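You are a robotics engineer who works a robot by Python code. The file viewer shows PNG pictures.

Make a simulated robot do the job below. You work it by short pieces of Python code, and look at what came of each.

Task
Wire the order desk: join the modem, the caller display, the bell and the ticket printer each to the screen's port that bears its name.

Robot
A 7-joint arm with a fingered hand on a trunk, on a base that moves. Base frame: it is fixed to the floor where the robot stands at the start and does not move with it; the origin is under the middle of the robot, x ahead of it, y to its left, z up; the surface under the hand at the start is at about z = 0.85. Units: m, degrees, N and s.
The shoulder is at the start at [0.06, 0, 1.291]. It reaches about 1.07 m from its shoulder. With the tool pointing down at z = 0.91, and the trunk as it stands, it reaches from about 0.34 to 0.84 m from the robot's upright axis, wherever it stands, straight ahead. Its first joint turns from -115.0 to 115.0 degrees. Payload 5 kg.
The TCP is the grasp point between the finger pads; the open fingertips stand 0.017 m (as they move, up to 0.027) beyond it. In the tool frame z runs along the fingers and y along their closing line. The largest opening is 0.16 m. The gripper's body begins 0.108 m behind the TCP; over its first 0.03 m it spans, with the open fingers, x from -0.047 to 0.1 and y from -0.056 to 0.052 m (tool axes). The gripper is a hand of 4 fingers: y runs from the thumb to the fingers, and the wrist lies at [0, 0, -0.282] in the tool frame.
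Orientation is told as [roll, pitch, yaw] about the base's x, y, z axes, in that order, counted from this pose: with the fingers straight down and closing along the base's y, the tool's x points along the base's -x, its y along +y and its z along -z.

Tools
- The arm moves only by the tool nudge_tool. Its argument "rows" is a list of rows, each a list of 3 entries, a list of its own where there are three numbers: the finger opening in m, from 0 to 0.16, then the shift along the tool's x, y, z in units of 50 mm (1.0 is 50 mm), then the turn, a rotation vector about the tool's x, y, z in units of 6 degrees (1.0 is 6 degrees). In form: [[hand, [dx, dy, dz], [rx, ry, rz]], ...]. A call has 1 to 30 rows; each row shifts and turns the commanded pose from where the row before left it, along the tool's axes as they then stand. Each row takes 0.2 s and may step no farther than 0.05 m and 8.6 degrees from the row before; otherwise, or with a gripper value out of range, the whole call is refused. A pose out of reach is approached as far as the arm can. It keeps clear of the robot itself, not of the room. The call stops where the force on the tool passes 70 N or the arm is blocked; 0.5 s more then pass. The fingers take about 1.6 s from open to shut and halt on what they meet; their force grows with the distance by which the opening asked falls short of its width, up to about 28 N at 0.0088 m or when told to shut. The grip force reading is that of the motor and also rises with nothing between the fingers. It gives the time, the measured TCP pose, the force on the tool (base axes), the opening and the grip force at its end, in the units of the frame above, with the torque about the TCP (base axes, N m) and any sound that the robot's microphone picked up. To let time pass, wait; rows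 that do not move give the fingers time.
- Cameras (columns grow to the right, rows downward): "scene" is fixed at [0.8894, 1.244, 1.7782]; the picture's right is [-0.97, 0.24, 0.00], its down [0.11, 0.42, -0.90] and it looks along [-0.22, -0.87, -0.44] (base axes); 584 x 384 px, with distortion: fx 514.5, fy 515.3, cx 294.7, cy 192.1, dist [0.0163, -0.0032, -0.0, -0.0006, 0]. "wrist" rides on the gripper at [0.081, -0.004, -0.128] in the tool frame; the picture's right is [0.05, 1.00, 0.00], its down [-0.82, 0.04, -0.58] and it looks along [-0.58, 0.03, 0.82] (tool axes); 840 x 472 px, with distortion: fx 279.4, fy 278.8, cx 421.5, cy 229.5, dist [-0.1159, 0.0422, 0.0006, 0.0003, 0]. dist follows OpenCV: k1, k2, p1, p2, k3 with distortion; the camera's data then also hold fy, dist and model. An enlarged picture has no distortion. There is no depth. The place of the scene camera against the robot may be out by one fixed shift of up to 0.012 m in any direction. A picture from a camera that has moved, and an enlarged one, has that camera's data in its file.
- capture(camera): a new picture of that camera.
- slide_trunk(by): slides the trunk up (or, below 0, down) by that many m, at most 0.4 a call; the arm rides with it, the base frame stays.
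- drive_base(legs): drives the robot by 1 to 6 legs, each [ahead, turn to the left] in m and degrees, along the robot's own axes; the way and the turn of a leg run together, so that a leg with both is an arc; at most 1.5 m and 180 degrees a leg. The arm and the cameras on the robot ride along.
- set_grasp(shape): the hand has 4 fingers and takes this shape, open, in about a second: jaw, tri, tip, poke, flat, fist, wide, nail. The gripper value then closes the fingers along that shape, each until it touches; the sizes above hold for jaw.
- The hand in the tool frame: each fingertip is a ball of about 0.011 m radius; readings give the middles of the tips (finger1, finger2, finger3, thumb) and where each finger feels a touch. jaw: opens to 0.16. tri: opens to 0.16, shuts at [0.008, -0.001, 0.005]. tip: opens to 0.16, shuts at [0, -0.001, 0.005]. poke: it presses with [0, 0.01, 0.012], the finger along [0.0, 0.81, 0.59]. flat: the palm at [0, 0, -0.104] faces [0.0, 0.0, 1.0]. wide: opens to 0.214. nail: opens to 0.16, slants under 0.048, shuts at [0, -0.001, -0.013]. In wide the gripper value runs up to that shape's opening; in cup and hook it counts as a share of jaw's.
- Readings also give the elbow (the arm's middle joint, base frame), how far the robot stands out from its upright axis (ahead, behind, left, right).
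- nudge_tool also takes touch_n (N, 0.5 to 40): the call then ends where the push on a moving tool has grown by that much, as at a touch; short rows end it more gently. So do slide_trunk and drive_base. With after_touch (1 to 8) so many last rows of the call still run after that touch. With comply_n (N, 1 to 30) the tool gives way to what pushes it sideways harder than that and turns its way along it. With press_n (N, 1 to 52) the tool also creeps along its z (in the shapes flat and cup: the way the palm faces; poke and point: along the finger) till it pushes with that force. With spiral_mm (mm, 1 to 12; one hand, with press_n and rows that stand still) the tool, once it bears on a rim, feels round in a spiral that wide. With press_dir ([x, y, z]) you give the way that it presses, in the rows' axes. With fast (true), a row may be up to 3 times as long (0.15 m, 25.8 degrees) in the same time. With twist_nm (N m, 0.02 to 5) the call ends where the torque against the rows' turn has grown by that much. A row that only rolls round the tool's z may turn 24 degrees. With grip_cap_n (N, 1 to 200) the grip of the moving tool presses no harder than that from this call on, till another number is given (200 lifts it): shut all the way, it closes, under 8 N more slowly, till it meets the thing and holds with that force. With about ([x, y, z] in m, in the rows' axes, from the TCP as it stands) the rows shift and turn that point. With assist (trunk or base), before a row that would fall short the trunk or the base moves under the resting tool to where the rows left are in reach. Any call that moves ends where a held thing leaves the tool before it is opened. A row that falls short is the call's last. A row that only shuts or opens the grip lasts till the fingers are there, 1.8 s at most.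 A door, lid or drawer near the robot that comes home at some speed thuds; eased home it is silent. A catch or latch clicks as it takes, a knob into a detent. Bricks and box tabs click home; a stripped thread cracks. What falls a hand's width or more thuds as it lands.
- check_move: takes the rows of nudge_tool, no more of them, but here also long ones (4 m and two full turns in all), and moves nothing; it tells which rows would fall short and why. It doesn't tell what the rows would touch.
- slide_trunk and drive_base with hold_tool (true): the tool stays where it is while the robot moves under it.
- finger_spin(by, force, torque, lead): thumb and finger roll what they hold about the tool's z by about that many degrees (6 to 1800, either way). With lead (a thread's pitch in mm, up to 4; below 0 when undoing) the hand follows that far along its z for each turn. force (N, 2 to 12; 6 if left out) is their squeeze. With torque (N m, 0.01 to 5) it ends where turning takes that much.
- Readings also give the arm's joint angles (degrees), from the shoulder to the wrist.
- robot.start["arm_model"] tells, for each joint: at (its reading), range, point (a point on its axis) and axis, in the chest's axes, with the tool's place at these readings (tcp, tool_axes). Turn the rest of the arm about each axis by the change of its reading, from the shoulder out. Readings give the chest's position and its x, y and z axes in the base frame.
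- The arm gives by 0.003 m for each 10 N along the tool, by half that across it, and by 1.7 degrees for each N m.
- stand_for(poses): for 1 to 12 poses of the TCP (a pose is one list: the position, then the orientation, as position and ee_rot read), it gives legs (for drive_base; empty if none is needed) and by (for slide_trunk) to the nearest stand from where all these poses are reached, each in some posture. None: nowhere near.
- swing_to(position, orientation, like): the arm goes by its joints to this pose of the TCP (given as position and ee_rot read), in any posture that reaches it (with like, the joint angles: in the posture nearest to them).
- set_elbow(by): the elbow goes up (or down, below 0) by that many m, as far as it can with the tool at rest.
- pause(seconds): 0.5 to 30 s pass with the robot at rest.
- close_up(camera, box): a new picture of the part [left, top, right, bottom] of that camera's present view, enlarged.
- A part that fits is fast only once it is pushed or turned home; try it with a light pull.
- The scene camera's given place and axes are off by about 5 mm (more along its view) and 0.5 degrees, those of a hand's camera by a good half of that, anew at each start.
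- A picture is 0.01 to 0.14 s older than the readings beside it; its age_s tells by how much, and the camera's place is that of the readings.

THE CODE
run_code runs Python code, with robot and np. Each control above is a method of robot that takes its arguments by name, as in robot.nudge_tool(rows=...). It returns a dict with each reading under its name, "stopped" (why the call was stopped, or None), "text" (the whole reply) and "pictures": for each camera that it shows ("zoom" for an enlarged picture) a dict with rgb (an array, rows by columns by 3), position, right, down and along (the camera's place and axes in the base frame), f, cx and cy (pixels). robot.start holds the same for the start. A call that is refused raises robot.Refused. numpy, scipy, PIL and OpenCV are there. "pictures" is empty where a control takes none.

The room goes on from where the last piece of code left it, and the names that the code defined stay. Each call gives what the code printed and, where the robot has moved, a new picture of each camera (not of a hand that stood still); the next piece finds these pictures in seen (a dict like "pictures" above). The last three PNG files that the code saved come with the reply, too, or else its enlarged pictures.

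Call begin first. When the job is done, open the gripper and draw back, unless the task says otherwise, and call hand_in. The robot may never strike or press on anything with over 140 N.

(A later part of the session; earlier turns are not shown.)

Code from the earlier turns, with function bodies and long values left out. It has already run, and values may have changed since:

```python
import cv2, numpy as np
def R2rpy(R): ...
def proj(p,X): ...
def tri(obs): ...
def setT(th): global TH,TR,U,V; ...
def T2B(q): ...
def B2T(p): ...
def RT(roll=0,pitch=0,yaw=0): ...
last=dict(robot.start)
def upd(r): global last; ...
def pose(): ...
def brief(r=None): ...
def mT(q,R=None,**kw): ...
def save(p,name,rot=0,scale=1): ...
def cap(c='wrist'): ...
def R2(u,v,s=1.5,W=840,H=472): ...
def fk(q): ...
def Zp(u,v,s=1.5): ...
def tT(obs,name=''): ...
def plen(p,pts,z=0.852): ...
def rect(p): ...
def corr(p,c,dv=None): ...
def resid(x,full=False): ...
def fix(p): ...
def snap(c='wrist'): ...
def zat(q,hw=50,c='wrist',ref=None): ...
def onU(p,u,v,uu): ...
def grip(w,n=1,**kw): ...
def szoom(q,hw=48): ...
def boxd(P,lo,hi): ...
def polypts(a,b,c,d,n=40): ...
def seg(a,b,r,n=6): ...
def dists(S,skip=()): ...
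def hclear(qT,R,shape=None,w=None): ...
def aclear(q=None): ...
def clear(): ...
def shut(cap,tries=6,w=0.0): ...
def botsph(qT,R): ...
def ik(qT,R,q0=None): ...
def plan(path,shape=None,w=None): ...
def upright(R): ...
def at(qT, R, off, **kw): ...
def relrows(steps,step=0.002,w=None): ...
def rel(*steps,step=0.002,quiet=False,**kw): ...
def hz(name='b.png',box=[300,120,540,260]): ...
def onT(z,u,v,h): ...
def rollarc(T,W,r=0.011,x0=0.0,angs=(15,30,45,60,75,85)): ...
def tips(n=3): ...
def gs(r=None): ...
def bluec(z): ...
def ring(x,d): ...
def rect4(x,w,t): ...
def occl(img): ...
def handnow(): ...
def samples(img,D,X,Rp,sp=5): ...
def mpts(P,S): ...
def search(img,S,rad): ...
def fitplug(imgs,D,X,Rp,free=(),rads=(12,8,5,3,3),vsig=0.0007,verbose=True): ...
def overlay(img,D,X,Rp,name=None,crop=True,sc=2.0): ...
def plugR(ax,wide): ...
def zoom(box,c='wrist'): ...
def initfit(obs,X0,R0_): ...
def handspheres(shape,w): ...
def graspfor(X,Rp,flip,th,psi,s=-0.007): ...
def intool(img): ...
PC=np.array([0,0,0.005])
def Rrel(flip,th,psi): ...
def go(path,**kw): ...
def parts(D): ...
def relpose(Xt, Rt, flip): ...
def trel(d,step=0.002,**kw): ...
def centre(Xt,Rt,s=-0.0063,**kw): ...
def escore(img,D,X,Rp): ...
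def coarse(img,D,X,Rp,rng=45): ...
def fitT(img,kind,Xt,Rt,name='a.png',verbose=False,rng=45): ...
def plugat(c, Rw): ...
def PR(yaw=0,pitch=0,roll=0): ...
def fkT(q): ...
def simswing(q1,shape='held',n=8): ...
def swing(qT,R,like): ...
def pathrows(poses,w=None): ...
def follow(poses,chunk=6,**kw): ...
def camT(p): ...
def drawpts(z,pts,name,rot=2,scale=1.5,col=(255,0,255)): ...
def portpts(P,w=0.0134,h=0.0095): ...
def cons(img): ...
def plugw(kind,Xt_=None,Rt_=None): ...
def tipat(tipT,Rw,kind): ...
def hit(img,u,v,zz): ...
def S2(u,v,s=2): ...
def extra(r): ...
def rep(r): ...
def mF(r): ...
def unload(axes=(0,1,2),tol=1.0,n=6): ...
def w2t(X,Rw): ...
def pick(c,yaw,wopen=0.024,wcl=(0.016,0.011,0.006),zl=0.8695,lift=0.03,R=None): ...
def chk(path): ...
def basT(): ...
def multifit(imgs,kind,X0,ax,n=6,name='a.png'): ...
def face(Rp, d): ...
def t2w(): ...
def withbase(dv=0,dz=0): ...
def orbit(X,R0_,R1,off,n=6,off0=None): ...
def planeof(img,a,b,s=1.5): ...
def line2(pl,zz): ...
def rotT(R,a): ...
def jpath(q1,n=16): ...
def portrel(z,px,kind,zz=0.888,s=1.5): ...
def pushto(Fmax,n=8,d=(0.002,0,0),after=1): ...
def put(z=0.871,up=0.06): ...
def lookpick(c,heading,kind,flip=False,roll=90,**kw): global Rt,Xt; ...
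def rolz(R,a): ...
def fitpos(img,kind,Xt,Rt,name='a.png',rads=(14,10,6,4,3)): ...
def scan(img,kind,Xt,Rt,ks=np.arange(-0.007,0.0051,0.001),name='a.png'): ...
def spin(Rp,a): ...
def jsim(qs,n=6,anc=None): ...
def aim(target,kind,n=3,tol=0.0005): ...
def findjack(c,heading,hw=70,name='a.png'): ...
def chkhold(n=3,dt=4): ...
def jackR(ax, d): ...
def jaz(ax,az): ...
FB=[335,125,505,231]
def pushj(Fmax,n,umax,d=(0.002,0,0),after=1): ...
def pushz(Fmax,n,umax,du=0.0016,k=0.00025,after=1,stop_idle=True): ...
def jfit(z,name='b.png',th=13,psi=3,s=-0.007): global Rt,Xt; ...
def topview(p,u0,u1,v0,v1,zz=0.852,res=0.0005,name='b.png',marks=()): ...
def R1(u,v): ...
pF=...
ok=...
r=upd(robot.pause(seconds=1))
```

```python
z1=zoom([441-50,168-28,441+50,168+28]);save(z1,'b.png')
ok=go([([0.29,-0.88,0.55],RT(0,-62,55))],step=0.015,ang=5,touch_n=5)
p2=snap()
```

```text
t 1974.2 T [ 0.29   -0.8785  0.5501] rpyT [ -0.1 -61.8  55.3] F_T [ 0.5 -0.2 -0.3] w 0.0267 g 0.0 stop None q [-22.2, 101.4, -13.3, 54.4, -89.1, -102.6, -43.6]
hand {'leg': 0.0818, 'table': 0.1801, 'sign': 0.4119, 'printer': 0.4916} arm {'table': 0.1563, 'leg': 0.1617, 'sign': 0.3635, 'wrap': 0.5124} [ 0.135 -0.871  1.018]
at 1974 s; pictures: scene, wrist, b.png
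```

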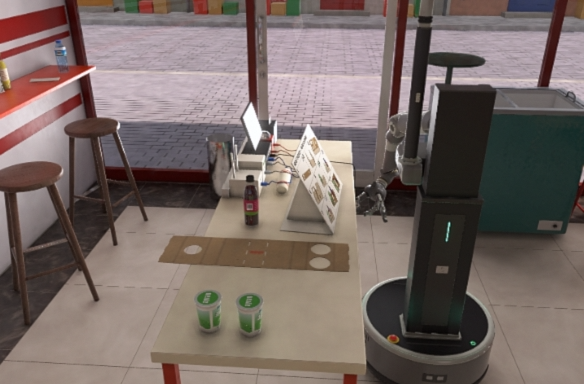

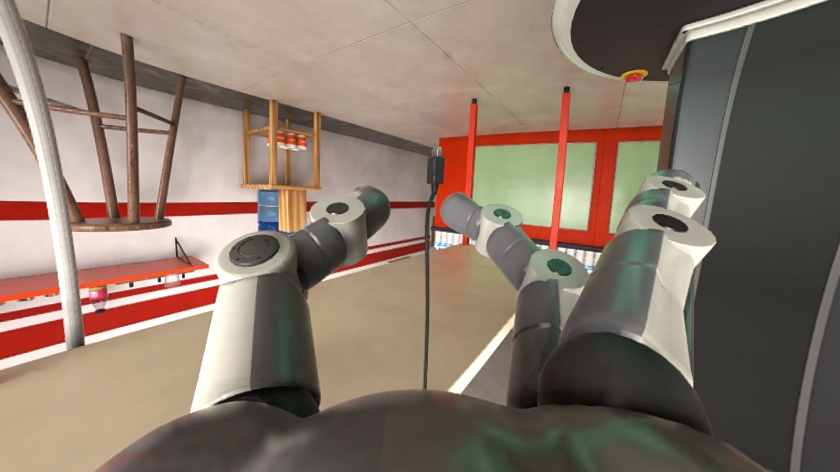

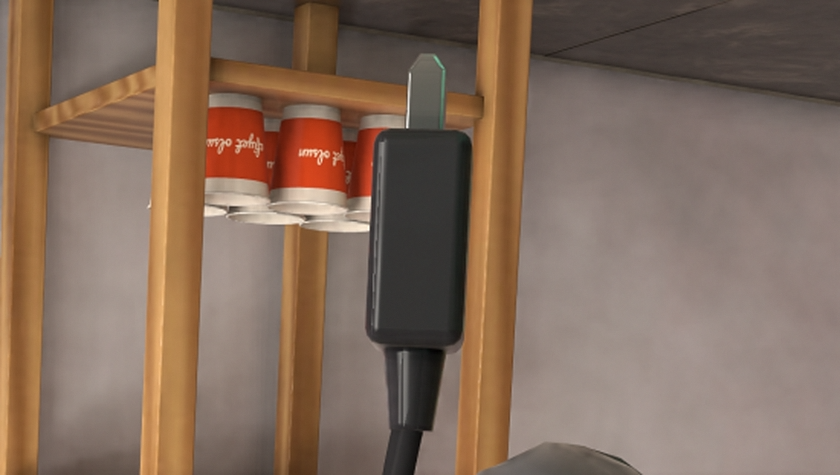

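```python
z2=zoom([436-50,170-28,436+50,170+28]);save(z2,'c.png')
X0,e=tri([(z1,418,238),(z2,420,237)]);print(B2T(X0),e)
X,Rp=multifit([z1,z2],'usb',X0,T2B([0,0,-1]))
print(B2T(Rp[:,2]))
```

```text
[ 0.3399 -0.7721  0.516 ] [0.0001, 0.0001]
0.77 [ 0.3427 -0.7694  0.5166] [-0.01 -0.01 -1.  ] [-0.85 -0.53  0.01]
0.77 [ 0.3427 -0.7694  0.5166] [-0.01 -0.01 -1.  ] [-0.85 -0.53  0.01]
0.54 [ 0.3401 -0.7725  0.5166] [-0.06 -0.07 -1.  ] [-0.13 -0.99  0.08]
[-0.5299  0.848  -0.0014]
at 1974 s; pictures: c.png, a.png
```

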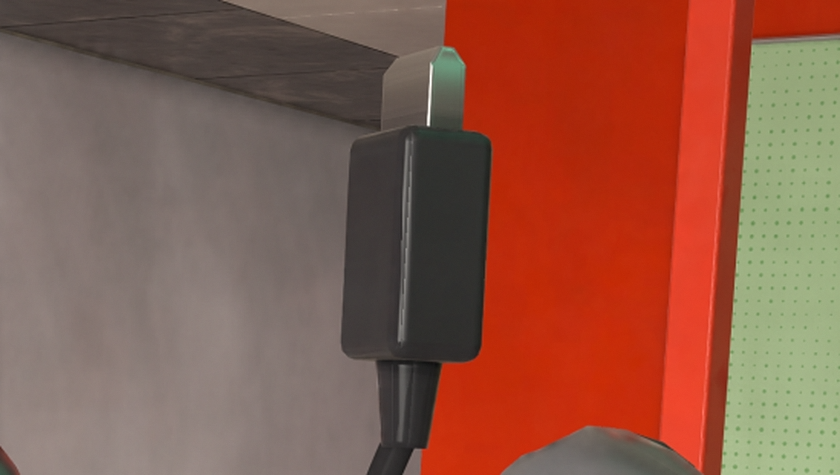

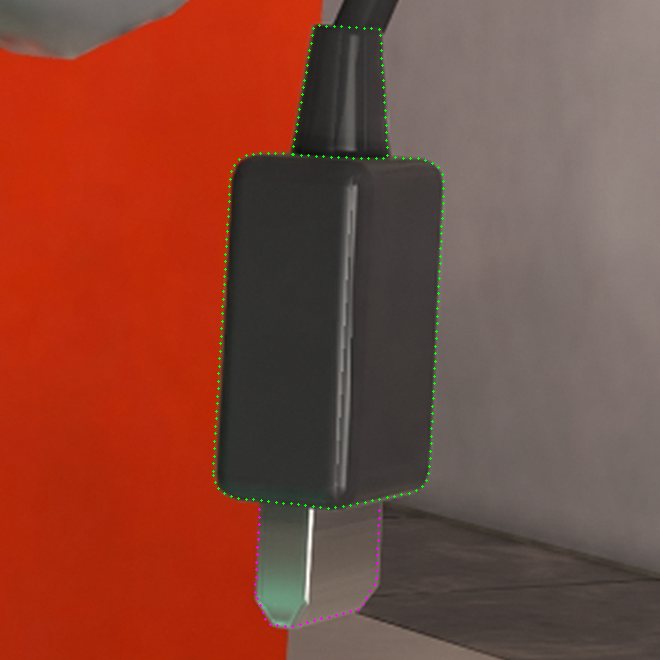

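```python
qg,Rg=graspfor(X,Rp,True,12,6,s=-0.0062);a=B2T(Rg[:,2]);print(qg,a,R2rpy(TR.T@Rg))
seq=[(0.0,[0.23,-0.85,0.56],RT(0,-62,25)),(0.12,[0.23,-0.85,0.56],RT(0,-62,25)),(0.12,[0.23,-0.80,0.55],RT(0,-65,-5)),(0.30,[0.23,-0.80,0.55],RT(0,-65,-5)),(0.30,[0.25,-0.72,0.55],RT(0,-72,-30)),(0.42,[0.25,-0.72,0.55],RT(0,-72,-30)),(0.42,qg-a*0.08,Rg),(0.42,qg,Rg),(0.50,qg,Rg)]
q=None
for dv,qT,R in seq:
    with withbase(dv):
        q,e=ik(qT,R,q);print(dv,np.round(qT,3),'err %.1f'%e,q.round(0),'H',list(hclear(qT,R,'tip',0.028).items())[0],'A',list(aclear(q)[0].items())[0],aclear(q)[1])
print(last['text'])
```

```text
[ 0.3399 -0.7654  0.5238] [ 0.5857 -0.7856 -0.1995] [ 28.1585 -76.9248 -82.0831]
0.0 [ 0.23 -0.85  0.56] err 0.0 [-15.  93. -15.  88. -70. -92. -67.] H ('leg', 0.1783) A ('table', 0.2462) [ 0.094 -0.898  1.073]
0.12 [ 0.23 -0.85  0.56] err 0.0 [-10.  98. -15.  64. -75. -97. -46.] H ('leg', 0.1783) A ('table', 0.2634) [ 0.061 -0.778  1.041]
0.12 [ 0.23 -0.8   0.55] err 0.0 [ -7.  95.  -9.  93. -49. -90. -69.] H ('leg', 0.2398) A ('table', 0.2891) [ 0.04  -0.785  1.059]
0.3 [ 0.23 -0.8   0.55] err 0.0 [ -5. 102. -13.  58. -58. -88. -41.] H ('leg', 0.2398) A ('table', 0.2924) [ 0.026 -0.595  1.016]
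0.3 [ 0.25 -0.72  0.55] err 0.0 [ -2.  99.   0.  89. -28. -91. -70.] H ('table', 0.228) A ('table', 0.2861) [ 0.019 -0.6    1.032]
0.42 [ 0.25 -0.72  0.55] err 0.0 [ -4. 102.  -3.  68. -34. -82. -56.] H ('table', 0.228) A ('table', 0.2771) [ 0.029 -0.475  1.016]
0.42 [ 0.293 -0.703  0.54 ] err 0.0 [ -4. 107.  14.  75.  -8. -87. -72.] H ('table', 0.2171) A ('table', 0.2253) [ 0.035 -0.461  0.979]
0.42 [ 0.34  -0.765  0.524] err 0.0 [-11. 113.  14.  56.  -9. -73. -69.] H ('table', 0.2191) A ('table', 0.1848) [ 0.078 -0.439  0.948]
0.5 [ 0.34  -0.765  0.524] err 0.0 [-16. 122.   8.  26. -17. -55. -59.] H ('table', 0.2191) A ('table', 0.1824) [ 0.09  -0.318  0.892]
t: 1974.2
position: [-0.0021, -0.9251, 0.5501]
ee_rot: [-0.1, -61.8, 36.9]
contact_force: [0.4, -0.3, -0.3]
ft_torque: [-0.03, 0.04, 0.02]
width: 0.0267
gripper_force: 0.0
shape: tip
fingertips: [[0.0298, 0.1235, -0.0136], [-0.0003, 0.0245, 0.0054], [-0.03, 0.1243, -0.0152], [0.0002, -0.0263, 0.0032]]
joint angles: [-22.2, 101.4, -13.3, 54.4, -89.1, -102.6, -43.6]
elbow: [-0.1443, -0.8679, 1.0188]
joints allow a turn about the tool's z of: [210.0, -130.0]
trunk travel left (down, up): [-0.739, 0.251]
robot x, y, heading: [-0.1471, -0.4422, -107.9]
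stands out: [0.688, 0.302, 0.345, 0.345]
chest position: [-0.1481, -0.441, 1.132]
chest axes: [[-0.3066, -0.9518, -0.0002], [0.9518, -0.3066, 0.0], [-0.0001, -0.0001, 1.0]]
at 1974 s; pictures: none, as the robot has not moved
```

```python
def bdrive(dv):
    r=upd(robot.drive_base(legs=[[-dv,0]],hold_tool=True));brief(r);print(basT());return not r['stopped']
ok=go([([0.23,-0.85,0.56],RT(0,-62,25))],step=0.02,ang=6) and bdrive(0.12) and go([([0.23,-0.80,0.55],RT(0,-65,-5))],step=0.02,ang=6) and bdrive(0.16) and go([([0.25,-0.72,0.55],RT(0,-72,-30))],step=0.02,ang=6) and bdrive(0.11)
if ok: ok=go([(qg-a*0.075,Rg)],step=0.015,ang=6)
if ok: ok=go([(qg-a*0.03,Rg)],step=0.008)
z=zat(B2T(X),hw=65)
Xt,Rt=fitT(z,'usb',*w2t(X,Rp));plugw('usb');relpose(Xt,Rt,True)
```

```text
t 1975.9 T [ 0.2288 -0.8476  0.5611] rpyT [  0.1 -61.7  24.5] F_T [-0.6  0.4  0.2] w 0.0268 g 0.0 stop None q [-13.0, 92.3, -12.8, 89.1, -73.3, -88.2, -68.0]
hand {'leg': 0.1813, 'table': 0.2473, 'sign': 0.3784, 'wrap': 0.516} arm {'table': 0.2571, 'leg': 0.296, 'sign': 0.4038, 'wrap': 0.5727} [ 0.081 -0.902  1.078]
t 1978.8 T [ 0.2284 -0.8491  0.5609] rpyT [  0.1 -62.3  24.6] F_T [-0.  -0.6  0.5] w 0.0268 g 0.0 stop None q [-8.1, 97.4, -12.0, 63.9, -79.4, -94.3, -46.4]
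(array([-0.002, -0.345]), -108.1)
t 1980.2 T [ 0.229  -0.8     0.5503] rpyT [  0.  -64.8  -5.2] F_T [ 0.2  0.4 -1. ] w 0.0268 g 0.1 stop None q [-1.0, 94.4, -4.2, 93.0, -56.6, -83.1, -73.4]
hand {'leg': 0.2408, 'table': 0.2507, 'sign': 0.3285, 'wrap': 0.4712} arm {'table': 0.3156, 'leg': 0.3991, 'sign': 0.4095, 'wrap': 0.5971} [ 0.005 -0.789  1.063]
t 1984.0 T [ 0.2305 -0.8008  0.5493] rpyT [  0.  -64.9  -5. ] F_T [0.1 0.3 0.1] w 0.0268 g 0.0 stop None q [-0.9, 99.5, -5.2, 62.8, -66.5, -81.6, -47.1]
(array([-0.007, -0.188]), -107.9)
t 1985.3 T [ 0.2481 -0.7199  0.5511] rpyT [  0.1 -71.6 -29.9] F_T [-0.  -0.2  0.3] w 0.0268 g 0.2 stop None q [7.2, 99.8, 7.9, 91.7, -38.9, -82.3, -81.0]
hand {'table': 0.2274, 'sign': 0.2803, 'leg': 0.3057, 'wrap': 0.4135} arm {'table': 0.3145, 'sign': 0.3705, 'leg': 0.5093, 'wrap': 0.5861} [-0.041 -0.618  1.028]
t 1988.0 T [ 0.2485 -0.7187  0.5492] rpyT [  0.2 -71.8 -29.9] F_T [ 0.   0.  -0.1] w 0.0268 g 0.1 stop None q [4.1, 100.6, 6.9, 74.2, -45.4, -75.0, -66.8]
(array([-0.004, -0.076]), -108.0)
t 1989.4 T [ 0.2955 -0.7081  0.5373] rpyT [ 27.9 -76.9 -81.8] F_T [-0.2  0.6 -0.7] w 0.0271 g 0.0 stop None q [6.9, 111.4, 24.5, 78.2, -20.1, -81.7, -84.9]
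hand {'table': 0.219, 'sign': 0.2699, 'leg': 0.3074, 'wrap': 0.3561} arm {'table': 0.2502, 'sign': 0.3082, 'wrap': 0.5008, 'leg': 0.5367} [-0.027 -0.482  0.957]
t 1991.0 T [ 0.3224 -0.7422  0.5316] rpyT [ 28.6 -76.9 -82.6] F_T [-0.4 -0.  -0.4] w 0.0271 g 0.1 stop None q [0.0, 111.9, 23.7, 69.7, -16.7, -78.3, -80.9]
hand {'table': 0.2204, 'leg': 0.2674, 'sign': 0.2815, 'wrap': 0.3472} arm {'table': 0.2212, 'sign': 0.2771, 'wrap': 0.4794, 'leg': 0.4934} [ 0.015 -0.482  0.954]
score 0.73 plug c [ 0.3442 -0.7707  0.5166] tip [ 0.3444 -0.7711  0.4947] ypr [ -56.5   88.9 -178.8]
pinch in plug mm [-14.6   2.7  30.6] theta 13.0 psi 5.5 roll 0.5
at 1991 s; pictures: scene, wrist, a.png
```

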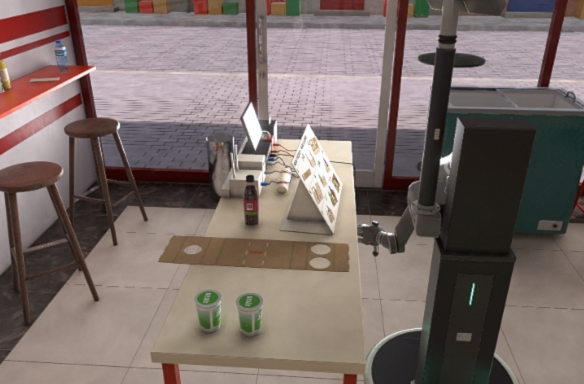

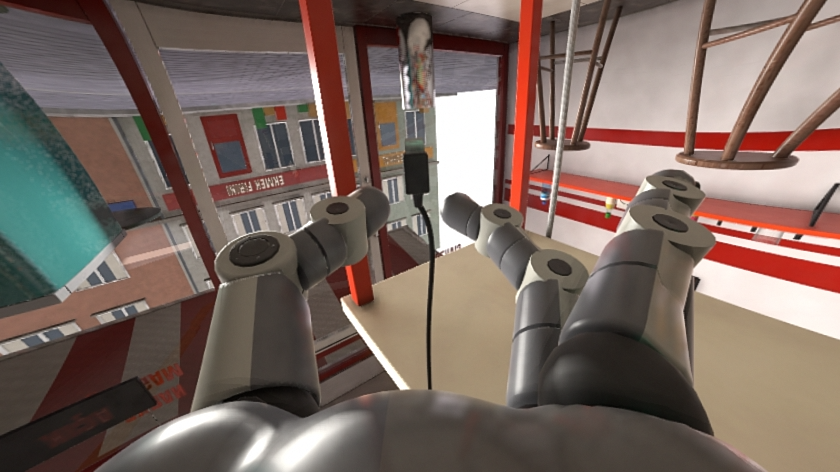

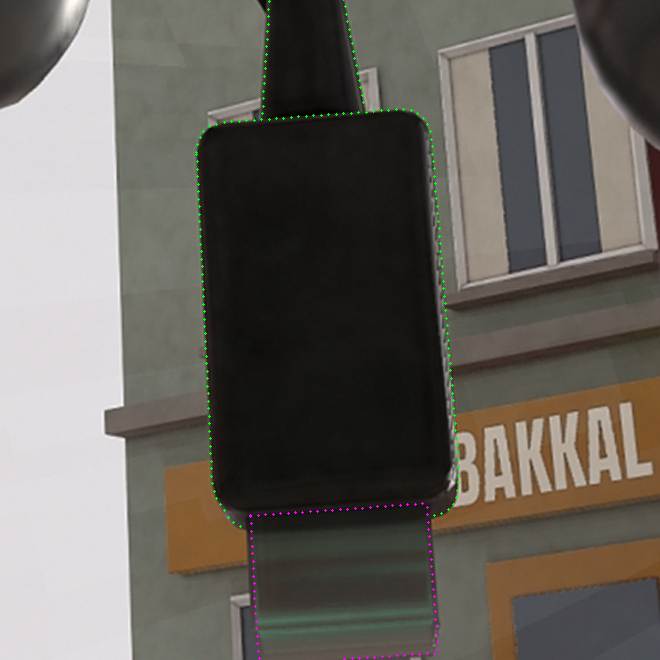

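```python
Xt=centre(Xt,Rt,s=-0.0062)
for i in range(3):
    z=zoom(FB);Xt,Rt=fitpos(z,'usb',Xt,Rt,name='c.png');relpose(Xt,Rt,True)
    e=Rt.T@(PC-Xt)*1000
    if abs(e[2])<1.0 and abs(e[0]+6.2)<1.2 and abs(e[1])<2: break
    Xt=centre(Xt,Rt,s=-0.0062,step=0.001)
save(z,'b.png',rot=2)
```

```text
t 1994.5 T [ 0.342  -0.7652  0.5234] rpyT [ 28.4 -76.9 -82.5] F_T [1.  0.7 0.6] w 0.0271 g 0.0 stop None q [-10.3, 111.9, 16.1, 61.4, -7.7, -77.8, -72.0]
score 0.79 pinch in plug mm [-6.2 -0.5  0.1] theta 13.0 psi 5.5 roll 0.5
at 1995 s; pictures: scene, wrist, c.png, b.png
```

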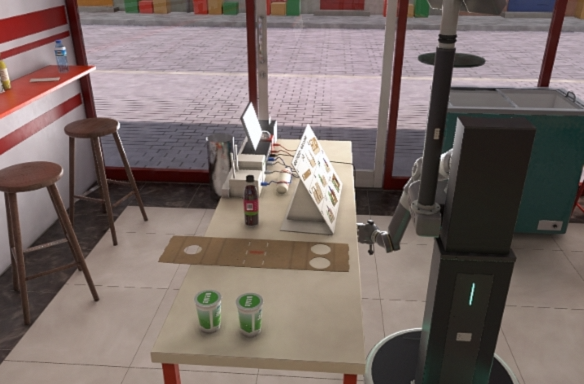

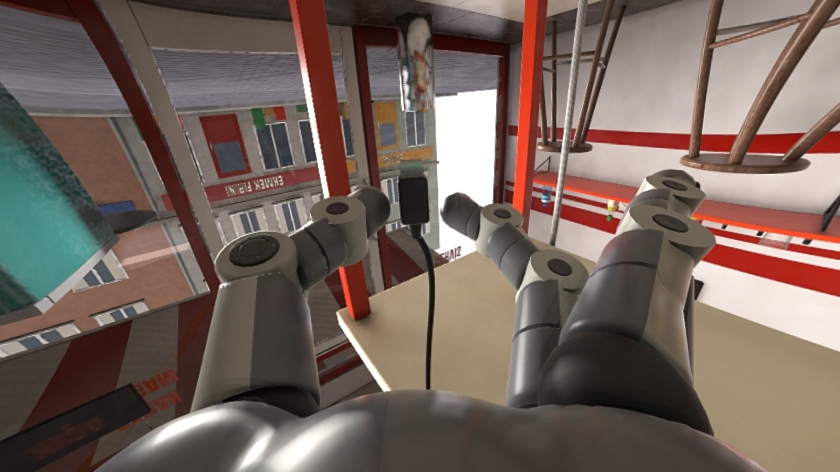

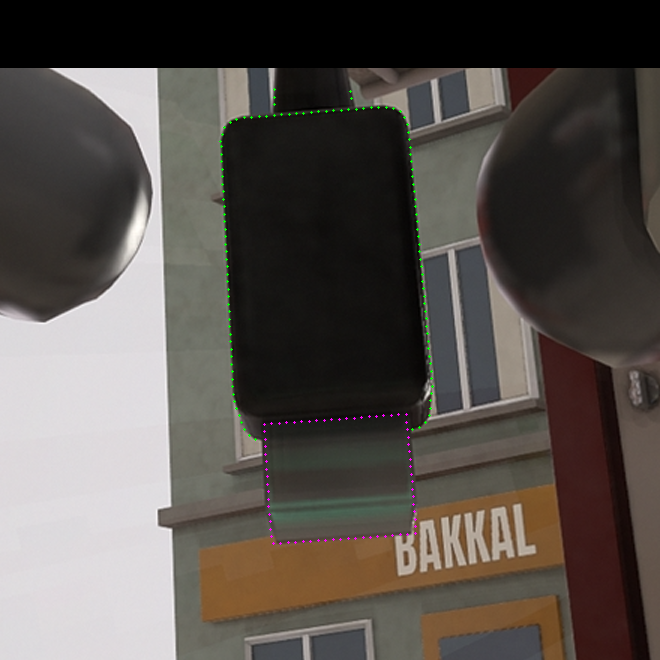

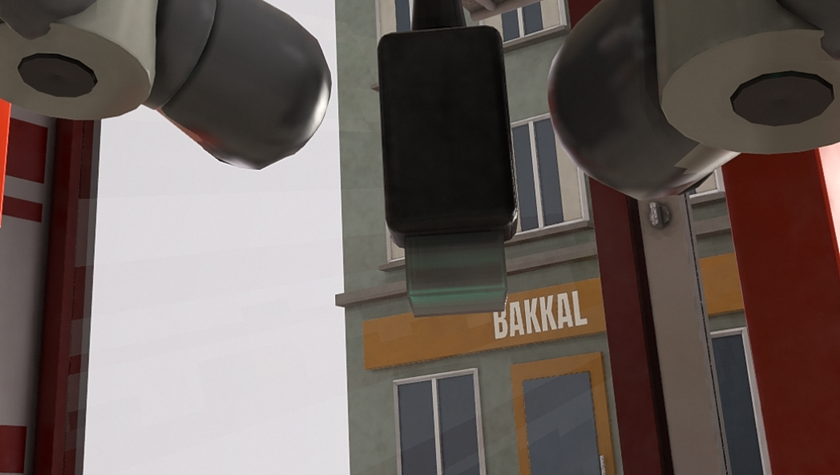

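```python
for w_ in(0.021,0.017,0.013,0.008): r=grip(w_,2,grip_cap_n=200)
brief(r)
z=zoom(FB);Xt,Rt=fitT(z,'usb',Xt,Rt);relpose(Xt,Rt,True);save(z,'b.png',rot=2)
Xt_b,Rt_b=Xt.copy(),Rt.copy()
```

```text
t 1998.5 T [ 0.3419 -0.765   0.5234] rpyT [ 28.3 -76.9 -82.4] F_T [-0.   0.4  0.7] w 0.0152 g 23.6 stop None q [-10.3, 111.9, 16.2, 61.5, -7.6, -77.8, -72.1]
    touch: [-, [-0.0002, 0.007, 0.0037], -, [0.0003, -0.0092, 0.0026]]
score 0.78 pinch in plug mm [-5.8 -0.9  0.3] theta 13.1 psi 2.0 roll -0.6
at 1999 s; pictures: scene, wrist, a.png, b.png
```

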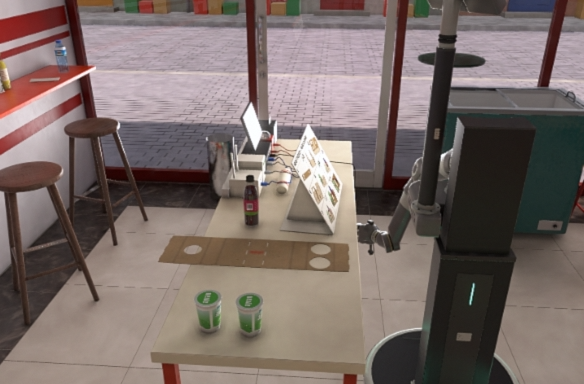

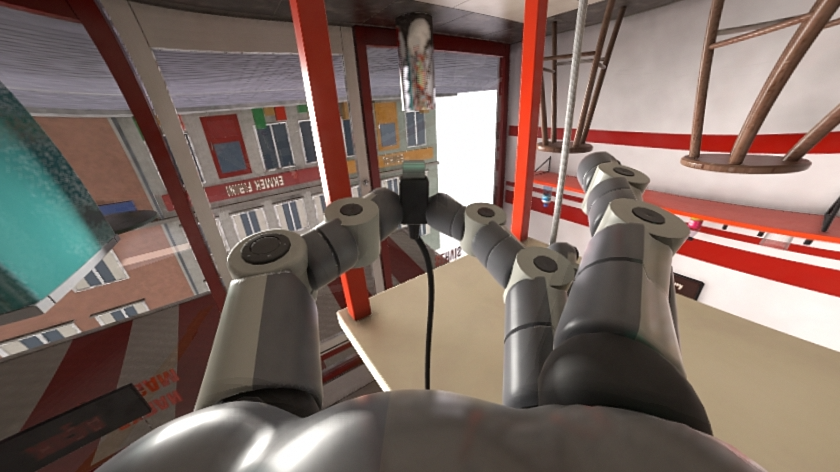

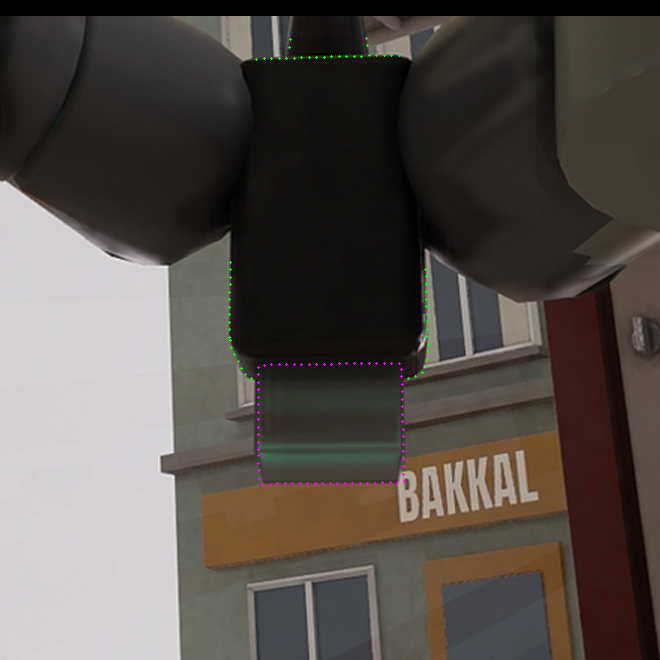

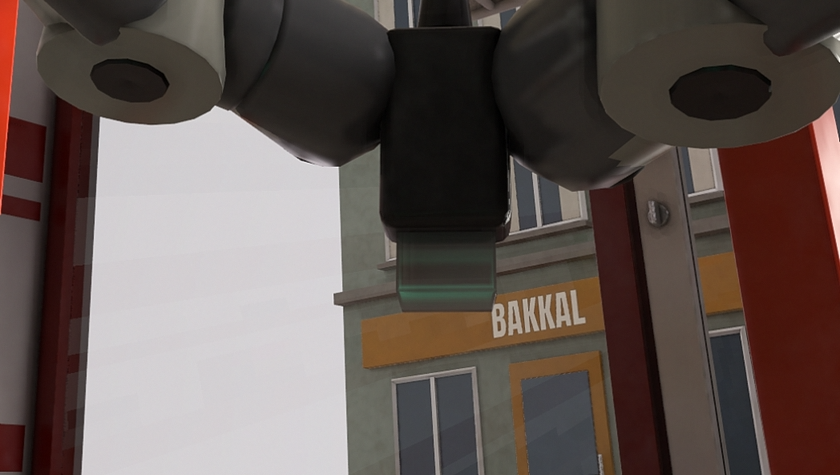

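```python
seq=[(0,0,[0.28,-0.76,0.55],RT(0,-72,-30)),(-0.11,0,[0.28,-0.76,0.55],RT(0,-72,-30)),(-0.11,0,[0.25,-0.82,0.60],RT(0,-62,-5)),(-0.27,0,[0.25,-0.82,0.60],RT(0,-62,-5)),(-0.27,0,[0.25,-0.88,0.64],RT(0,-55,22)),(-0.44,0,[0.25,-0.88,0.64],RT(0,-55,22)),(-0.44,0,[0.26,-0.92,0.72],RT(0,-45,36)),(-0.44,0.22,[0.26,-0.92,0.94],RT(0,-45,36)),(-0.58,0.22,[0.26,-0.92,0.94],RT(0,-45,36)),(-0.58,0.22,[0.36,-0.96,1.02],RT(0,-20,45)),(-0.58,0.22,[0.46,-0.98,1.02],RT(0,0,60)),(-0.58,0.22,[0.50,-1.0,1.01],RT(0,5,115)),(-0.58,0.22,[0.56,-1.01,0.98],RT(0,12,172)),(-0.58,0.22,[0.667,-1.008,0.917],RT(0,12,172)),(-0.58,0.22,[0.72,-1.008,0.893],RT(0,12,172))]
q=None;E=np.array([0.357,-0.77,0.85])
for dv,dz,qT,R in seq:
    with withbase(dv,dz):
        q,e=ik(qT,R,q);print(dv,np.round(qT,3),'err %.1f'%e,q.round(0),'H',list(hclear(qT,R,'held',0.015).items())[:2],'A',list(aclear(q)[0].items())[0],'cord %.2f'%np.linalg.norm(qT-E))
```

```text
0 [ 0.28 -0.76  0.55] err 0.0 [ -8. 102.  -3.  65. -32. -79. -55.] H [('table', 0.2223), ('leg', 0.2602)] A ('table', 0.2526) cord 0.31
-0.11 [ 0.28 -0.76  0.55] err 0.0 [ -7.  99.   0.  85. -26. -89. -68.] H [('table', 0.2223), ('leg', 0.2602)] A ('table', 0.258) cord 0.31
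-0.11 [ 0.25 -0.82  0.6 ] err 0.0 [-13.  92. -18.  71. -51. -88. -42.] H [('table', 0.1961), ('leg', 0.2176)] A ('table', 0.2693) cord 0.28
-0.27 [ 0.25 -0.82  0.6 ] err 0.0 [-17.  87. -15. 100. -41. -94. -64.] H [('table', 0.1961), ('leg', 0.2176)] A ('table', 0.2583) cord 0.28
-0.27 [ 0.25 -0.88  0.64] err 0.0 [-23.  85. -27.  79. -62. -99. -44.] H [('leg', 0.1507), ('table', 0.1775)] A ('table', 0.2367) cord 0.26
-0.44 [ 0.25 -0.88  0.64] err 0.0 [-33.  81. -26. 110. -53. -97. -67.] H [('leg', 0.1507), ('table', 0.1775)] A ('table', 0.2149) cord 0.26
-0.44 [ 0.26 -0.92  0.72] err 0.0 [-45.  70. -37. 109. -66. -96. -58.] H [('table', 0.094), ('leg', 0.1032)] A ('table', 0.2023) cord 0.22
-0.44 [ 0.26 -0.92  0.94] err 0.0 [-45.  70. -37. 109. -66. -96. -58.] H [('table', 0.1044), ('leg', 0.1714)] A ('table', 0.3227) cord 0.20
-0.58 [ 0.26 -0.92  0.94] err 0.0 [-55.  67. -34. 130. -56. -92. -74.] H [('table', 0.1044), ('leg', 0.1714)] A ('table', 0.3227) cord 0.20
-0.58 [ 0.36 -0.96  1.02] err 0.0 [-91.  55. -55. 124. -76. -74. -46.] H [('table', 0.1498), ('leg', 0.1894)] A ('table', 0.3746) cord 0.25
-0.58 [ 0.46 -0.98  1.02] err 0.0 [-105.   66.  -62.  105.  -90.  -69.  -29.] H [('table', 0.1505), ('leg', 0.1926)] A ('sign', 0.3534) cord 0.29
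-0.58 [ 0.5  -1.    1.01] err 0.0 [-105.   70.  -63.  100.  -89.  -66.  -82.] H [('table', 0.1401), ('leg', 0.1739)] A ('sign', 0.3307) cord 0.31
-0.58 [ 0.56 -1.01  0.98] err 0.0 [-101.   75.  -61.   94.  -74.  -67. -145.] H [('table', 0.1097), ('printer', 0.1615)] A ('sign', 0.3131) cord 0.34
-0.58 [ 0.667 -1.008  0.917] err 0.0 [ -94.   86.  -59.   67.  -78.  -66. -127.] H [('table', 0.0468), ('printer', 0.054)] A ('printer', 0.2014) cord 0.40
-0.58 [ 0.72  -1.008  0.893] err 0.0 [ -88.   93.  -61.   47.  -81.  -67. -113.] H [('printer', -0.0001), ('bell', 0.022)] A ('printer', 0.1567) cord 0.44
at 1999 s; pictures: none, as the robot has not moved
```

```python
ok=go([([0.28,-0.76,0.55],RT(0,-72,-30))],step=0.012,ang=5) and bdrive(-0.11) and go([([0.25,-0.82,0.60],RT(0,-62,-5))],step=0.012,ang=5) and bdrive(-0.16) and go([([0.25,-0.88,0.64],RT(0,-55,22))],step=0.012,ang=5) and bdrive(-0.15) and go([([0.25,-0.92,0.72],RT(0,-45,36))],step=0.012,ang=5)
```

```text
t 2000.3 T [ 0.2796 -0.7628  0.5502] rpyT [  0.4 -72.2 -30.1] F_T [ 0.4 -0.3  0.6] w 0.0151 g 23.3 stop None q [-7.1, 102.6, -2.3, 64.4, -34.4, -78.5, -55.0]
    touch: [-, [0.0002, 0.0075, 0.0037], -, [0.0003, -0.0087, 0.0027]]
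hand {'table': 0.22, 'leg': 0.2576, 'sign': 0.2849, 'wrap': 0.3938} arm {'table': 0.2579, 'sign': 0.3041, 'leg': 0.4565, 'wrap': 0.525} [ 0.043 -0.503  1.011]
t 2002.9 T [ 0.2808 -0.7607  0.5503] rpyT [  0.4 -72.3 -29.9] F_T [-0.5 -0.4  0.3] w 0.0151 g 23.7 stop None q [-5.2, 99.4, 1.5, 84.8, -28.0, -87.3, -68.9]
    touch: [-, [0.0003, 0.0072, 0.0041], -, [0.0007, -0.0085, 0.0028]]
(array([-0.001, -0.182]), -107.9)
t 2004.7 T [ 0.2497 -0.8191  0.5989] rpyT [ -0.2 -62.   -4.8] F_T [-0.1 -0.4  0. ] w 0.0151 g 22.7 stop None q [-9.9, 91.6, -13.9, 70.4, -56.0, -85.2, -43.2]
    touch: [-, [0.0003, 0.0072, 0.0041], -, [0.0004, -0.0092, 0.0023]]
hand {'table': 0.1972, 'leg': 0.2186, 'sign': 0.2897, 'wrap': 0.4315} arm {'table': 0.2783, 'sign': 0.3557, 'leg': 0.3763, 'wrap': 0.5416} [ 0.058 -0.626  1.084]
t 2008.4 T [ 0.2491 -0.8189  0.5995] rpyT [  0.4 -62.   -5.5] F_T [-0.2  0.3  0.5] w 0.0151 g 23.0 stop None q [-12.2, 87.5, -11.2, 98.6, -46.5, -88.7, -66.3]
    touch: [-, [0.001, 0.007, 0.0042], -, [-0.0001, -0.0088, 0.0032]]
(array([-0.005, -0.346]), -107.9)
t 2010.2 T [ 0.2471 -0.8809  0.6396] rpyT [  0.2 -55.   22.2] F_T [-0.2 -0.6  0.8] w 0.0151 g 23.4 stop None q [-18.4, 84.9, -21.0, 76.9, -71.0, -93.3, -45.1]
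    touch: [-, [-0.0003, 0.0066, 0.0039], -, [0.0002, -0.0091, 0.0032]]
hand {'leg': 0.1522, 'table': 0.1795, 'sign': 0.3335, 'wrap': 0.4703} arm {'table': 0.2495, 'leg': 0.2814, 'sign': 0.3765, 'wrap': 0.5386} [ 0.111 -0.775  1.139]
t 2013.7 T [ 0.2498 -0.8844  0.6406] rpyT [  0.  -55.   22.2] F_T [0.2 0.1 0. ] w 0.0152 g 23.7 stop None q [-24.8, 80.2, -19.7, 104.6, -63.1, -88.7, -68.5]
    touch: [-, [0.0001, 0.0067, 0.0049], -, [0.0003, -0.0085, 0.0027]]
(array([ 0.001, -0.497]), -107.8)
t 2015.8 T [ 0.2476 -0.9199  0.719 ] rpyT [  0.1 -45.   35.9] F_T [-0.9 -0.1 -0.1] w 0.0152 g 22.7 stop None q [-35.5, 66.9, -29.6, 105.4, -77.2, -87.4, -59.4]
    touch: [-, [0.0008, 0.007, 0.0037], -, [0.0002, -0.0093, 0.0029]]
hand {'table': 0.1052, 'leg': 0.115, 'sign': 0.3489, 'wrap': 0.4784} arm {'table': 0.2135, 'leg': 0.2394, 'sign': 0.3992, 'printer': 0.5421} [ 0.2   -0.867  1.256]
at 2016 s; pictures: scene, wrist
```

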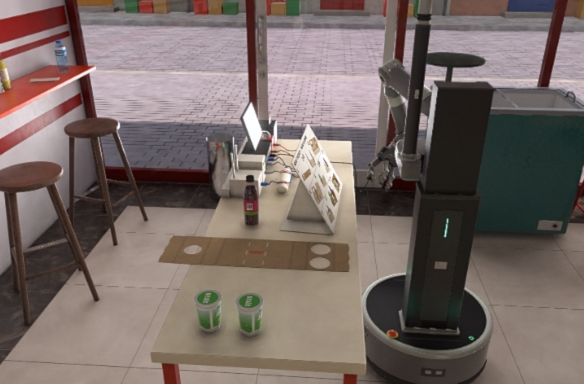

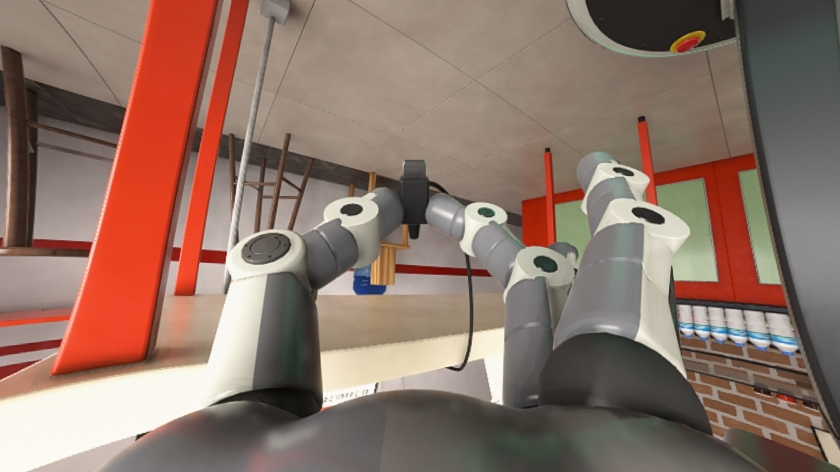

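```python
r=upd(robot.slide_trunk(by=0.22,touch_n=6));brief(r);clear()
ok=not r['stopped'] and go([([0.32,-0.96,1.02],RT(0,-25,42))],step=0.012,ang=5) and bdrive(-0.13) and go([([0.45,-0.99,1.02],RT(0,0,60))],step=0.012,ang=5)
```

```text
t 2030.0 T [ 0.2483 -0.919   0.9384] rpyT [  0.1 -45.   35.9] F_T [ 0.6 -0.3 -0.1] w 0.0152 g 23.2 stop None q [-35.6, 66.9, -29.5, 105.4, -77.1, -87.4, -59.3]
    touch: [-, [0.0007, 0.0076, 0.004], -, [-0.0004, -0.0099, 0.0035]]
hand {'table': 0.112, 'leg': 0.1776, 'sign': 0.3459, 'bell': 0.4658} arm {'table': 0.3265, 'leg': 0.3608, 'sign': 0.4997, 'printer': 0.61} [ 0.203 -0.866  1.475]
t 2032.5 T [ 0.3202 -0.9596  1.0191] rpyT [ -0.2 -25.   42. ] F_T [ 0.2 -0.3 -1. ] w 0.0152 g 23.4 stop None q [-57.1, 55.6, -41.3, 104.2, -89.5, -75.7, -44.5]
    touch: [-, [0.0009, 0.0072, 0.0045], -, [0.0006, -0.0089, 0.0026]]
hand {'table': 0.1504, 'leg': 0.1925, 'sign': 0.365, 'printer': 0.3984} arm {'table': 0.3788, 'leg': 0.4128, 'sign': 0.4806, 'printer': 0.5353} [ 0.269 -0.758  1.55 ]
t 2035.7 T [ 0.3201 -0.96    1.019 ] rpyT [ -0.3 -25.   42.2] F_T [0.7 0.1 0. ] w 0.0152 g 23.6 stop None q [-69.7, 47.4, -41.6, 125.3, -84.1, -65.8, -55.2]
    touch: [-, [0.0, 0.0074, 0.0035], -, [-0.0002, -0.0085, 0.0035]]
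(array([-0.   , -0.623]), -107.7)
t 2038.5 T [ 0.452  -0.9873  1.0213] rpyT [ 0.2  0.1 60. ] F_T [-0.4  0.3  0.2] w 0.0152 g 22.6 stop None q [-93.2, 57.5, -50.3, 103.4, -106.4, -57.9, -30.0]
    touch: [-, [-0.0001, 0.0065, 0.0032], -, [0.0008, -0.0092, 0.003]]
hand {'table': 0.1517, 'leg': 0.1906, 'printer': 0.2483, 'dome': 0.2731} arm {'printer': 0.3822, 'table': 0.3874, 'panel': 0.3929, 'dome': 0.3961} [ 0.343 -0.695  1.542]
at 2039 s; pictures: scene, wrist
```

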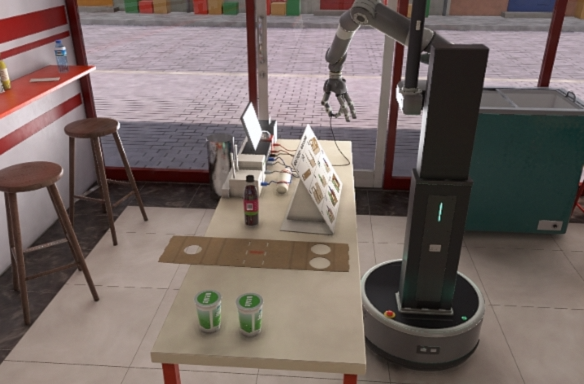

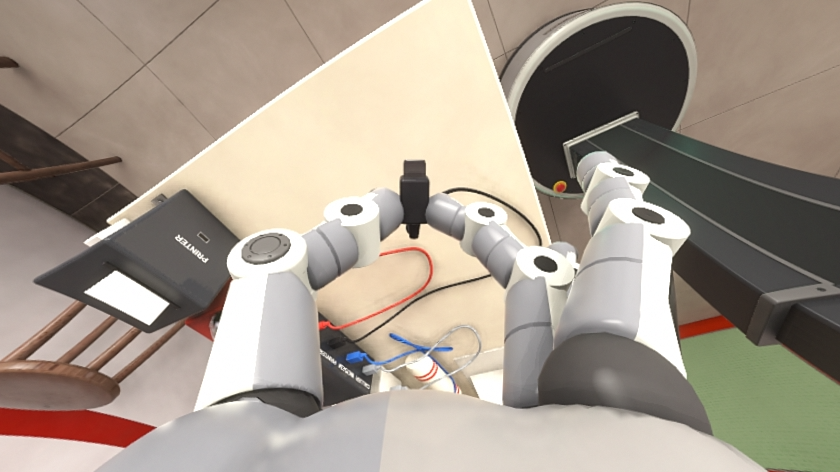

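```python
ok=go([([0.50,-1.0,1.01],RT(0,5,115)),([0.57,-1.01,0.98],RT(0,13,172)),([0.62,-1.01,0.95],RT(0,13,174))],step=0.012,ang=5)
z=zoom(FB);Xt,Rt=fitT(z,'usb',Xt_b,Rt_b);relpose(Xt,Rt,True);plugw('usb')
zp=zat([0.741,-1.011,0.892],hw=60) if proj(snap(),T2B([0.741,-1.011,0.892]))[0][1]>36 else None
if zp: save(zp,'b.png',rot=2)
```

```text
t 2041.6 T [ 0.4984 -1.0014  1.0095] rpyT [ -0.1   5.1 115. ] F_T [-0.8  0.6 -1.3] w 0.0152 g 23.0 stop None q [-91.3, 58.2, -45.3, 98.1, -112.0, -50.2, -81.0]
    touch: [-, [-0.0006, 0.0072, 0.0045], -, [-0.0002, -0.0092, 0.0038]]
hand {'table': 0.1396, 'leg': 0.173, 'printer': 0.2019, 'dome': 0.2152} arm {'printer': 0.351, 'panel': 0.3552, 'dome': 0.3638, 'table': 0.3753} [ 0.345 -0.704  1.535]
t 2044.4 T [ 0.5698 -1.011   0.981 ] rpyT [ -0.2  13.2 171.9] F_T [-0.5  0.5  0.7] w 0.0152 g 22.7 stop None q [-79.4, 58.8, -30.9, 90.8, -110.3, -41.1, -145.5]
    touch: [-, [0.0, 0.0069, 0.0045], -, [0.0003, -0.0091, 0.0031]]
hand {'table': 0.1098, 'printer': 0.1528, 'bell': 0.1738, 'dome': 0.1776} arm {'printer': 0.3111, 'dome': 0.3282, 'panel': 0.3327, 'table': 0.34} [ 0.341 -0.768  1.526]
t 2046.0 T [ 0.6183 -1.0089  0.951 ] rpyT [ -0.1  13.  174. ] F_T [-0.3  0.4  0.2] w 0.0152 g 22.5 stop None q [-79.1, 66.5, -30.4, 79.2, -111.8, -43.9, -139.3]
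    touch: [-, [0.0003, 0.0065, 0.0032], -, [-0.0002, -0.0094, 0.003]]
hand {'table': 0.0802, 'printer': 0.0998, 'bell': 0.1256, 'dome': 0.1277} arm {'printer': 0.2563, 'dome': 0.2749, 'panel': 0.2811, 'bell': 0.2916} [ 0.36  -0.772  1.478]
score 0.77 pinch in plug mm [-5.7 -0.7  1. ] theta 11.2 psi 1.2 roll -0.6
plug c [ 0.6251 -1.0087  0.9454] tip [ 0.647  -1.0103  0.9461] ypr [-4.1 -1.9  4. ]
at 2046 s; pictures: scene, wrist, a.png
```

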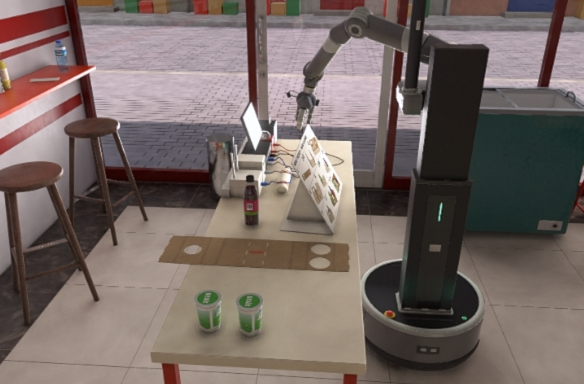

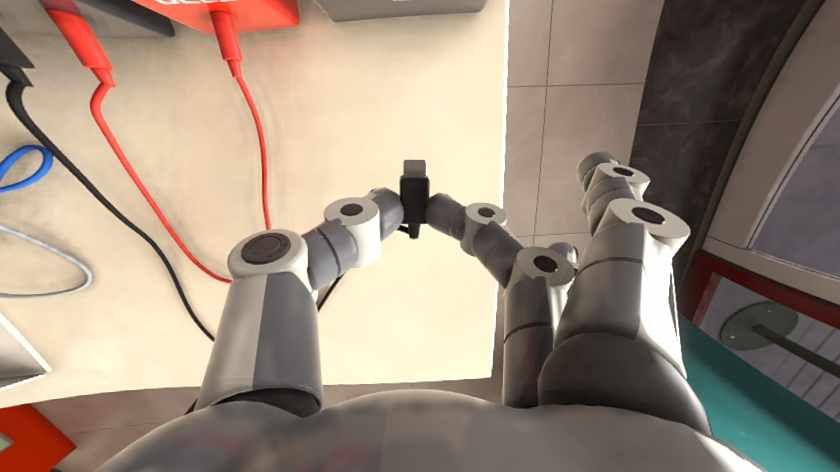

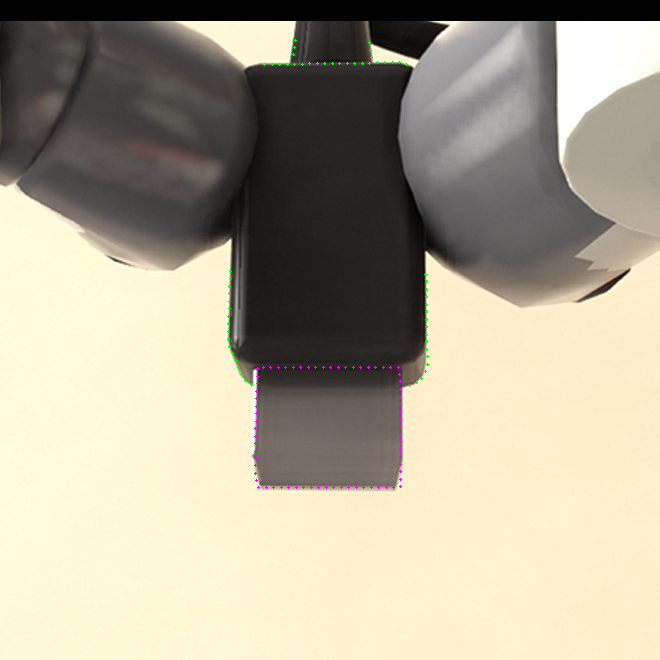

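```python
Rw=PR(-2,0,0.5)
plan([tipat([0.7495,-1.011,0.888],Rw,'usb')],'held',0.015)
q_,R_=tipat([0.696,-1.011,0.913],Rw,'usb');print(q_,R2rpy(TR.T@R_))
ok=go([(q_,R_)],step=0.006,touch_n=3)
Pm=np.array([0.7404,-1.011,0.888])
z=zat(Pm,hw=55);drawpts(cons(z),portpts(Pm),'a.png');plugw('usb')
p,R=pose()
zs=szoom([0.715,-1.011,0.90],hw=12)
pts=[B2T(p+R@(Xt+Rt@np.array([x,y,zz_])/1000)) for x,y,zz_ in[(13,8,6),(13,8,-6),(22,5.7,2.2),(22,5.7,-2.2),(22,-5.7,2.2),(-23,2.6,0)]]
drawpts(zs,pts+portpts(Pm,0.0134,0.006),'b.png',rot=0,scale=2,col=(0,255,0))
```

```text
[ 0.721 -1.01   0.894] err 0.0 [ -78.   87.  -36.   43. -117.  -56. -113.] H {'printer': -0.0069, 'bell': 0.0221, 'table': 0.0224, 'dome': 0.0248} A {'printer': 0.1559, 'panel': 0.1696, 'dome': 0.1742, 'bell': 0.1947}
[ 0.6674 -1.0104  0.9189] [  3.5689  11.1687 176.8201]
t 2048.9 T [ 0.6687 -1.0109  0.9171] rpyT [  3.9  11.2 176.7] F_T [-1.1  0.4 -0.2] w 0.0152 g 22.5 stop None q [-81.1, 76.5, -33.9, 63.9, -115.9, -47.8, -127.3]
    touch: [-, [0.001, 0.0072, 0.0035], -, [-0.0003, -0.0093, 0.0038]]
hand {'table': 0.0455, 'printer': 0.0466, 'bell': 0.0745, 'dome': 0.0746} arm {'printer': 0.1967, 'dome': 0.2135, 'panel': 0.2146, 'bell': 0.2322} [ 0.378 -0.764  1.413]
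plug c [ 0.6753 -1.0108  0.9112] tip [ 0.6972 -1.0117  0.9112] ypr [-2.2 -0.   0.2]
at 2049 s; pictures: scene, wrist, a.png, b.png
```

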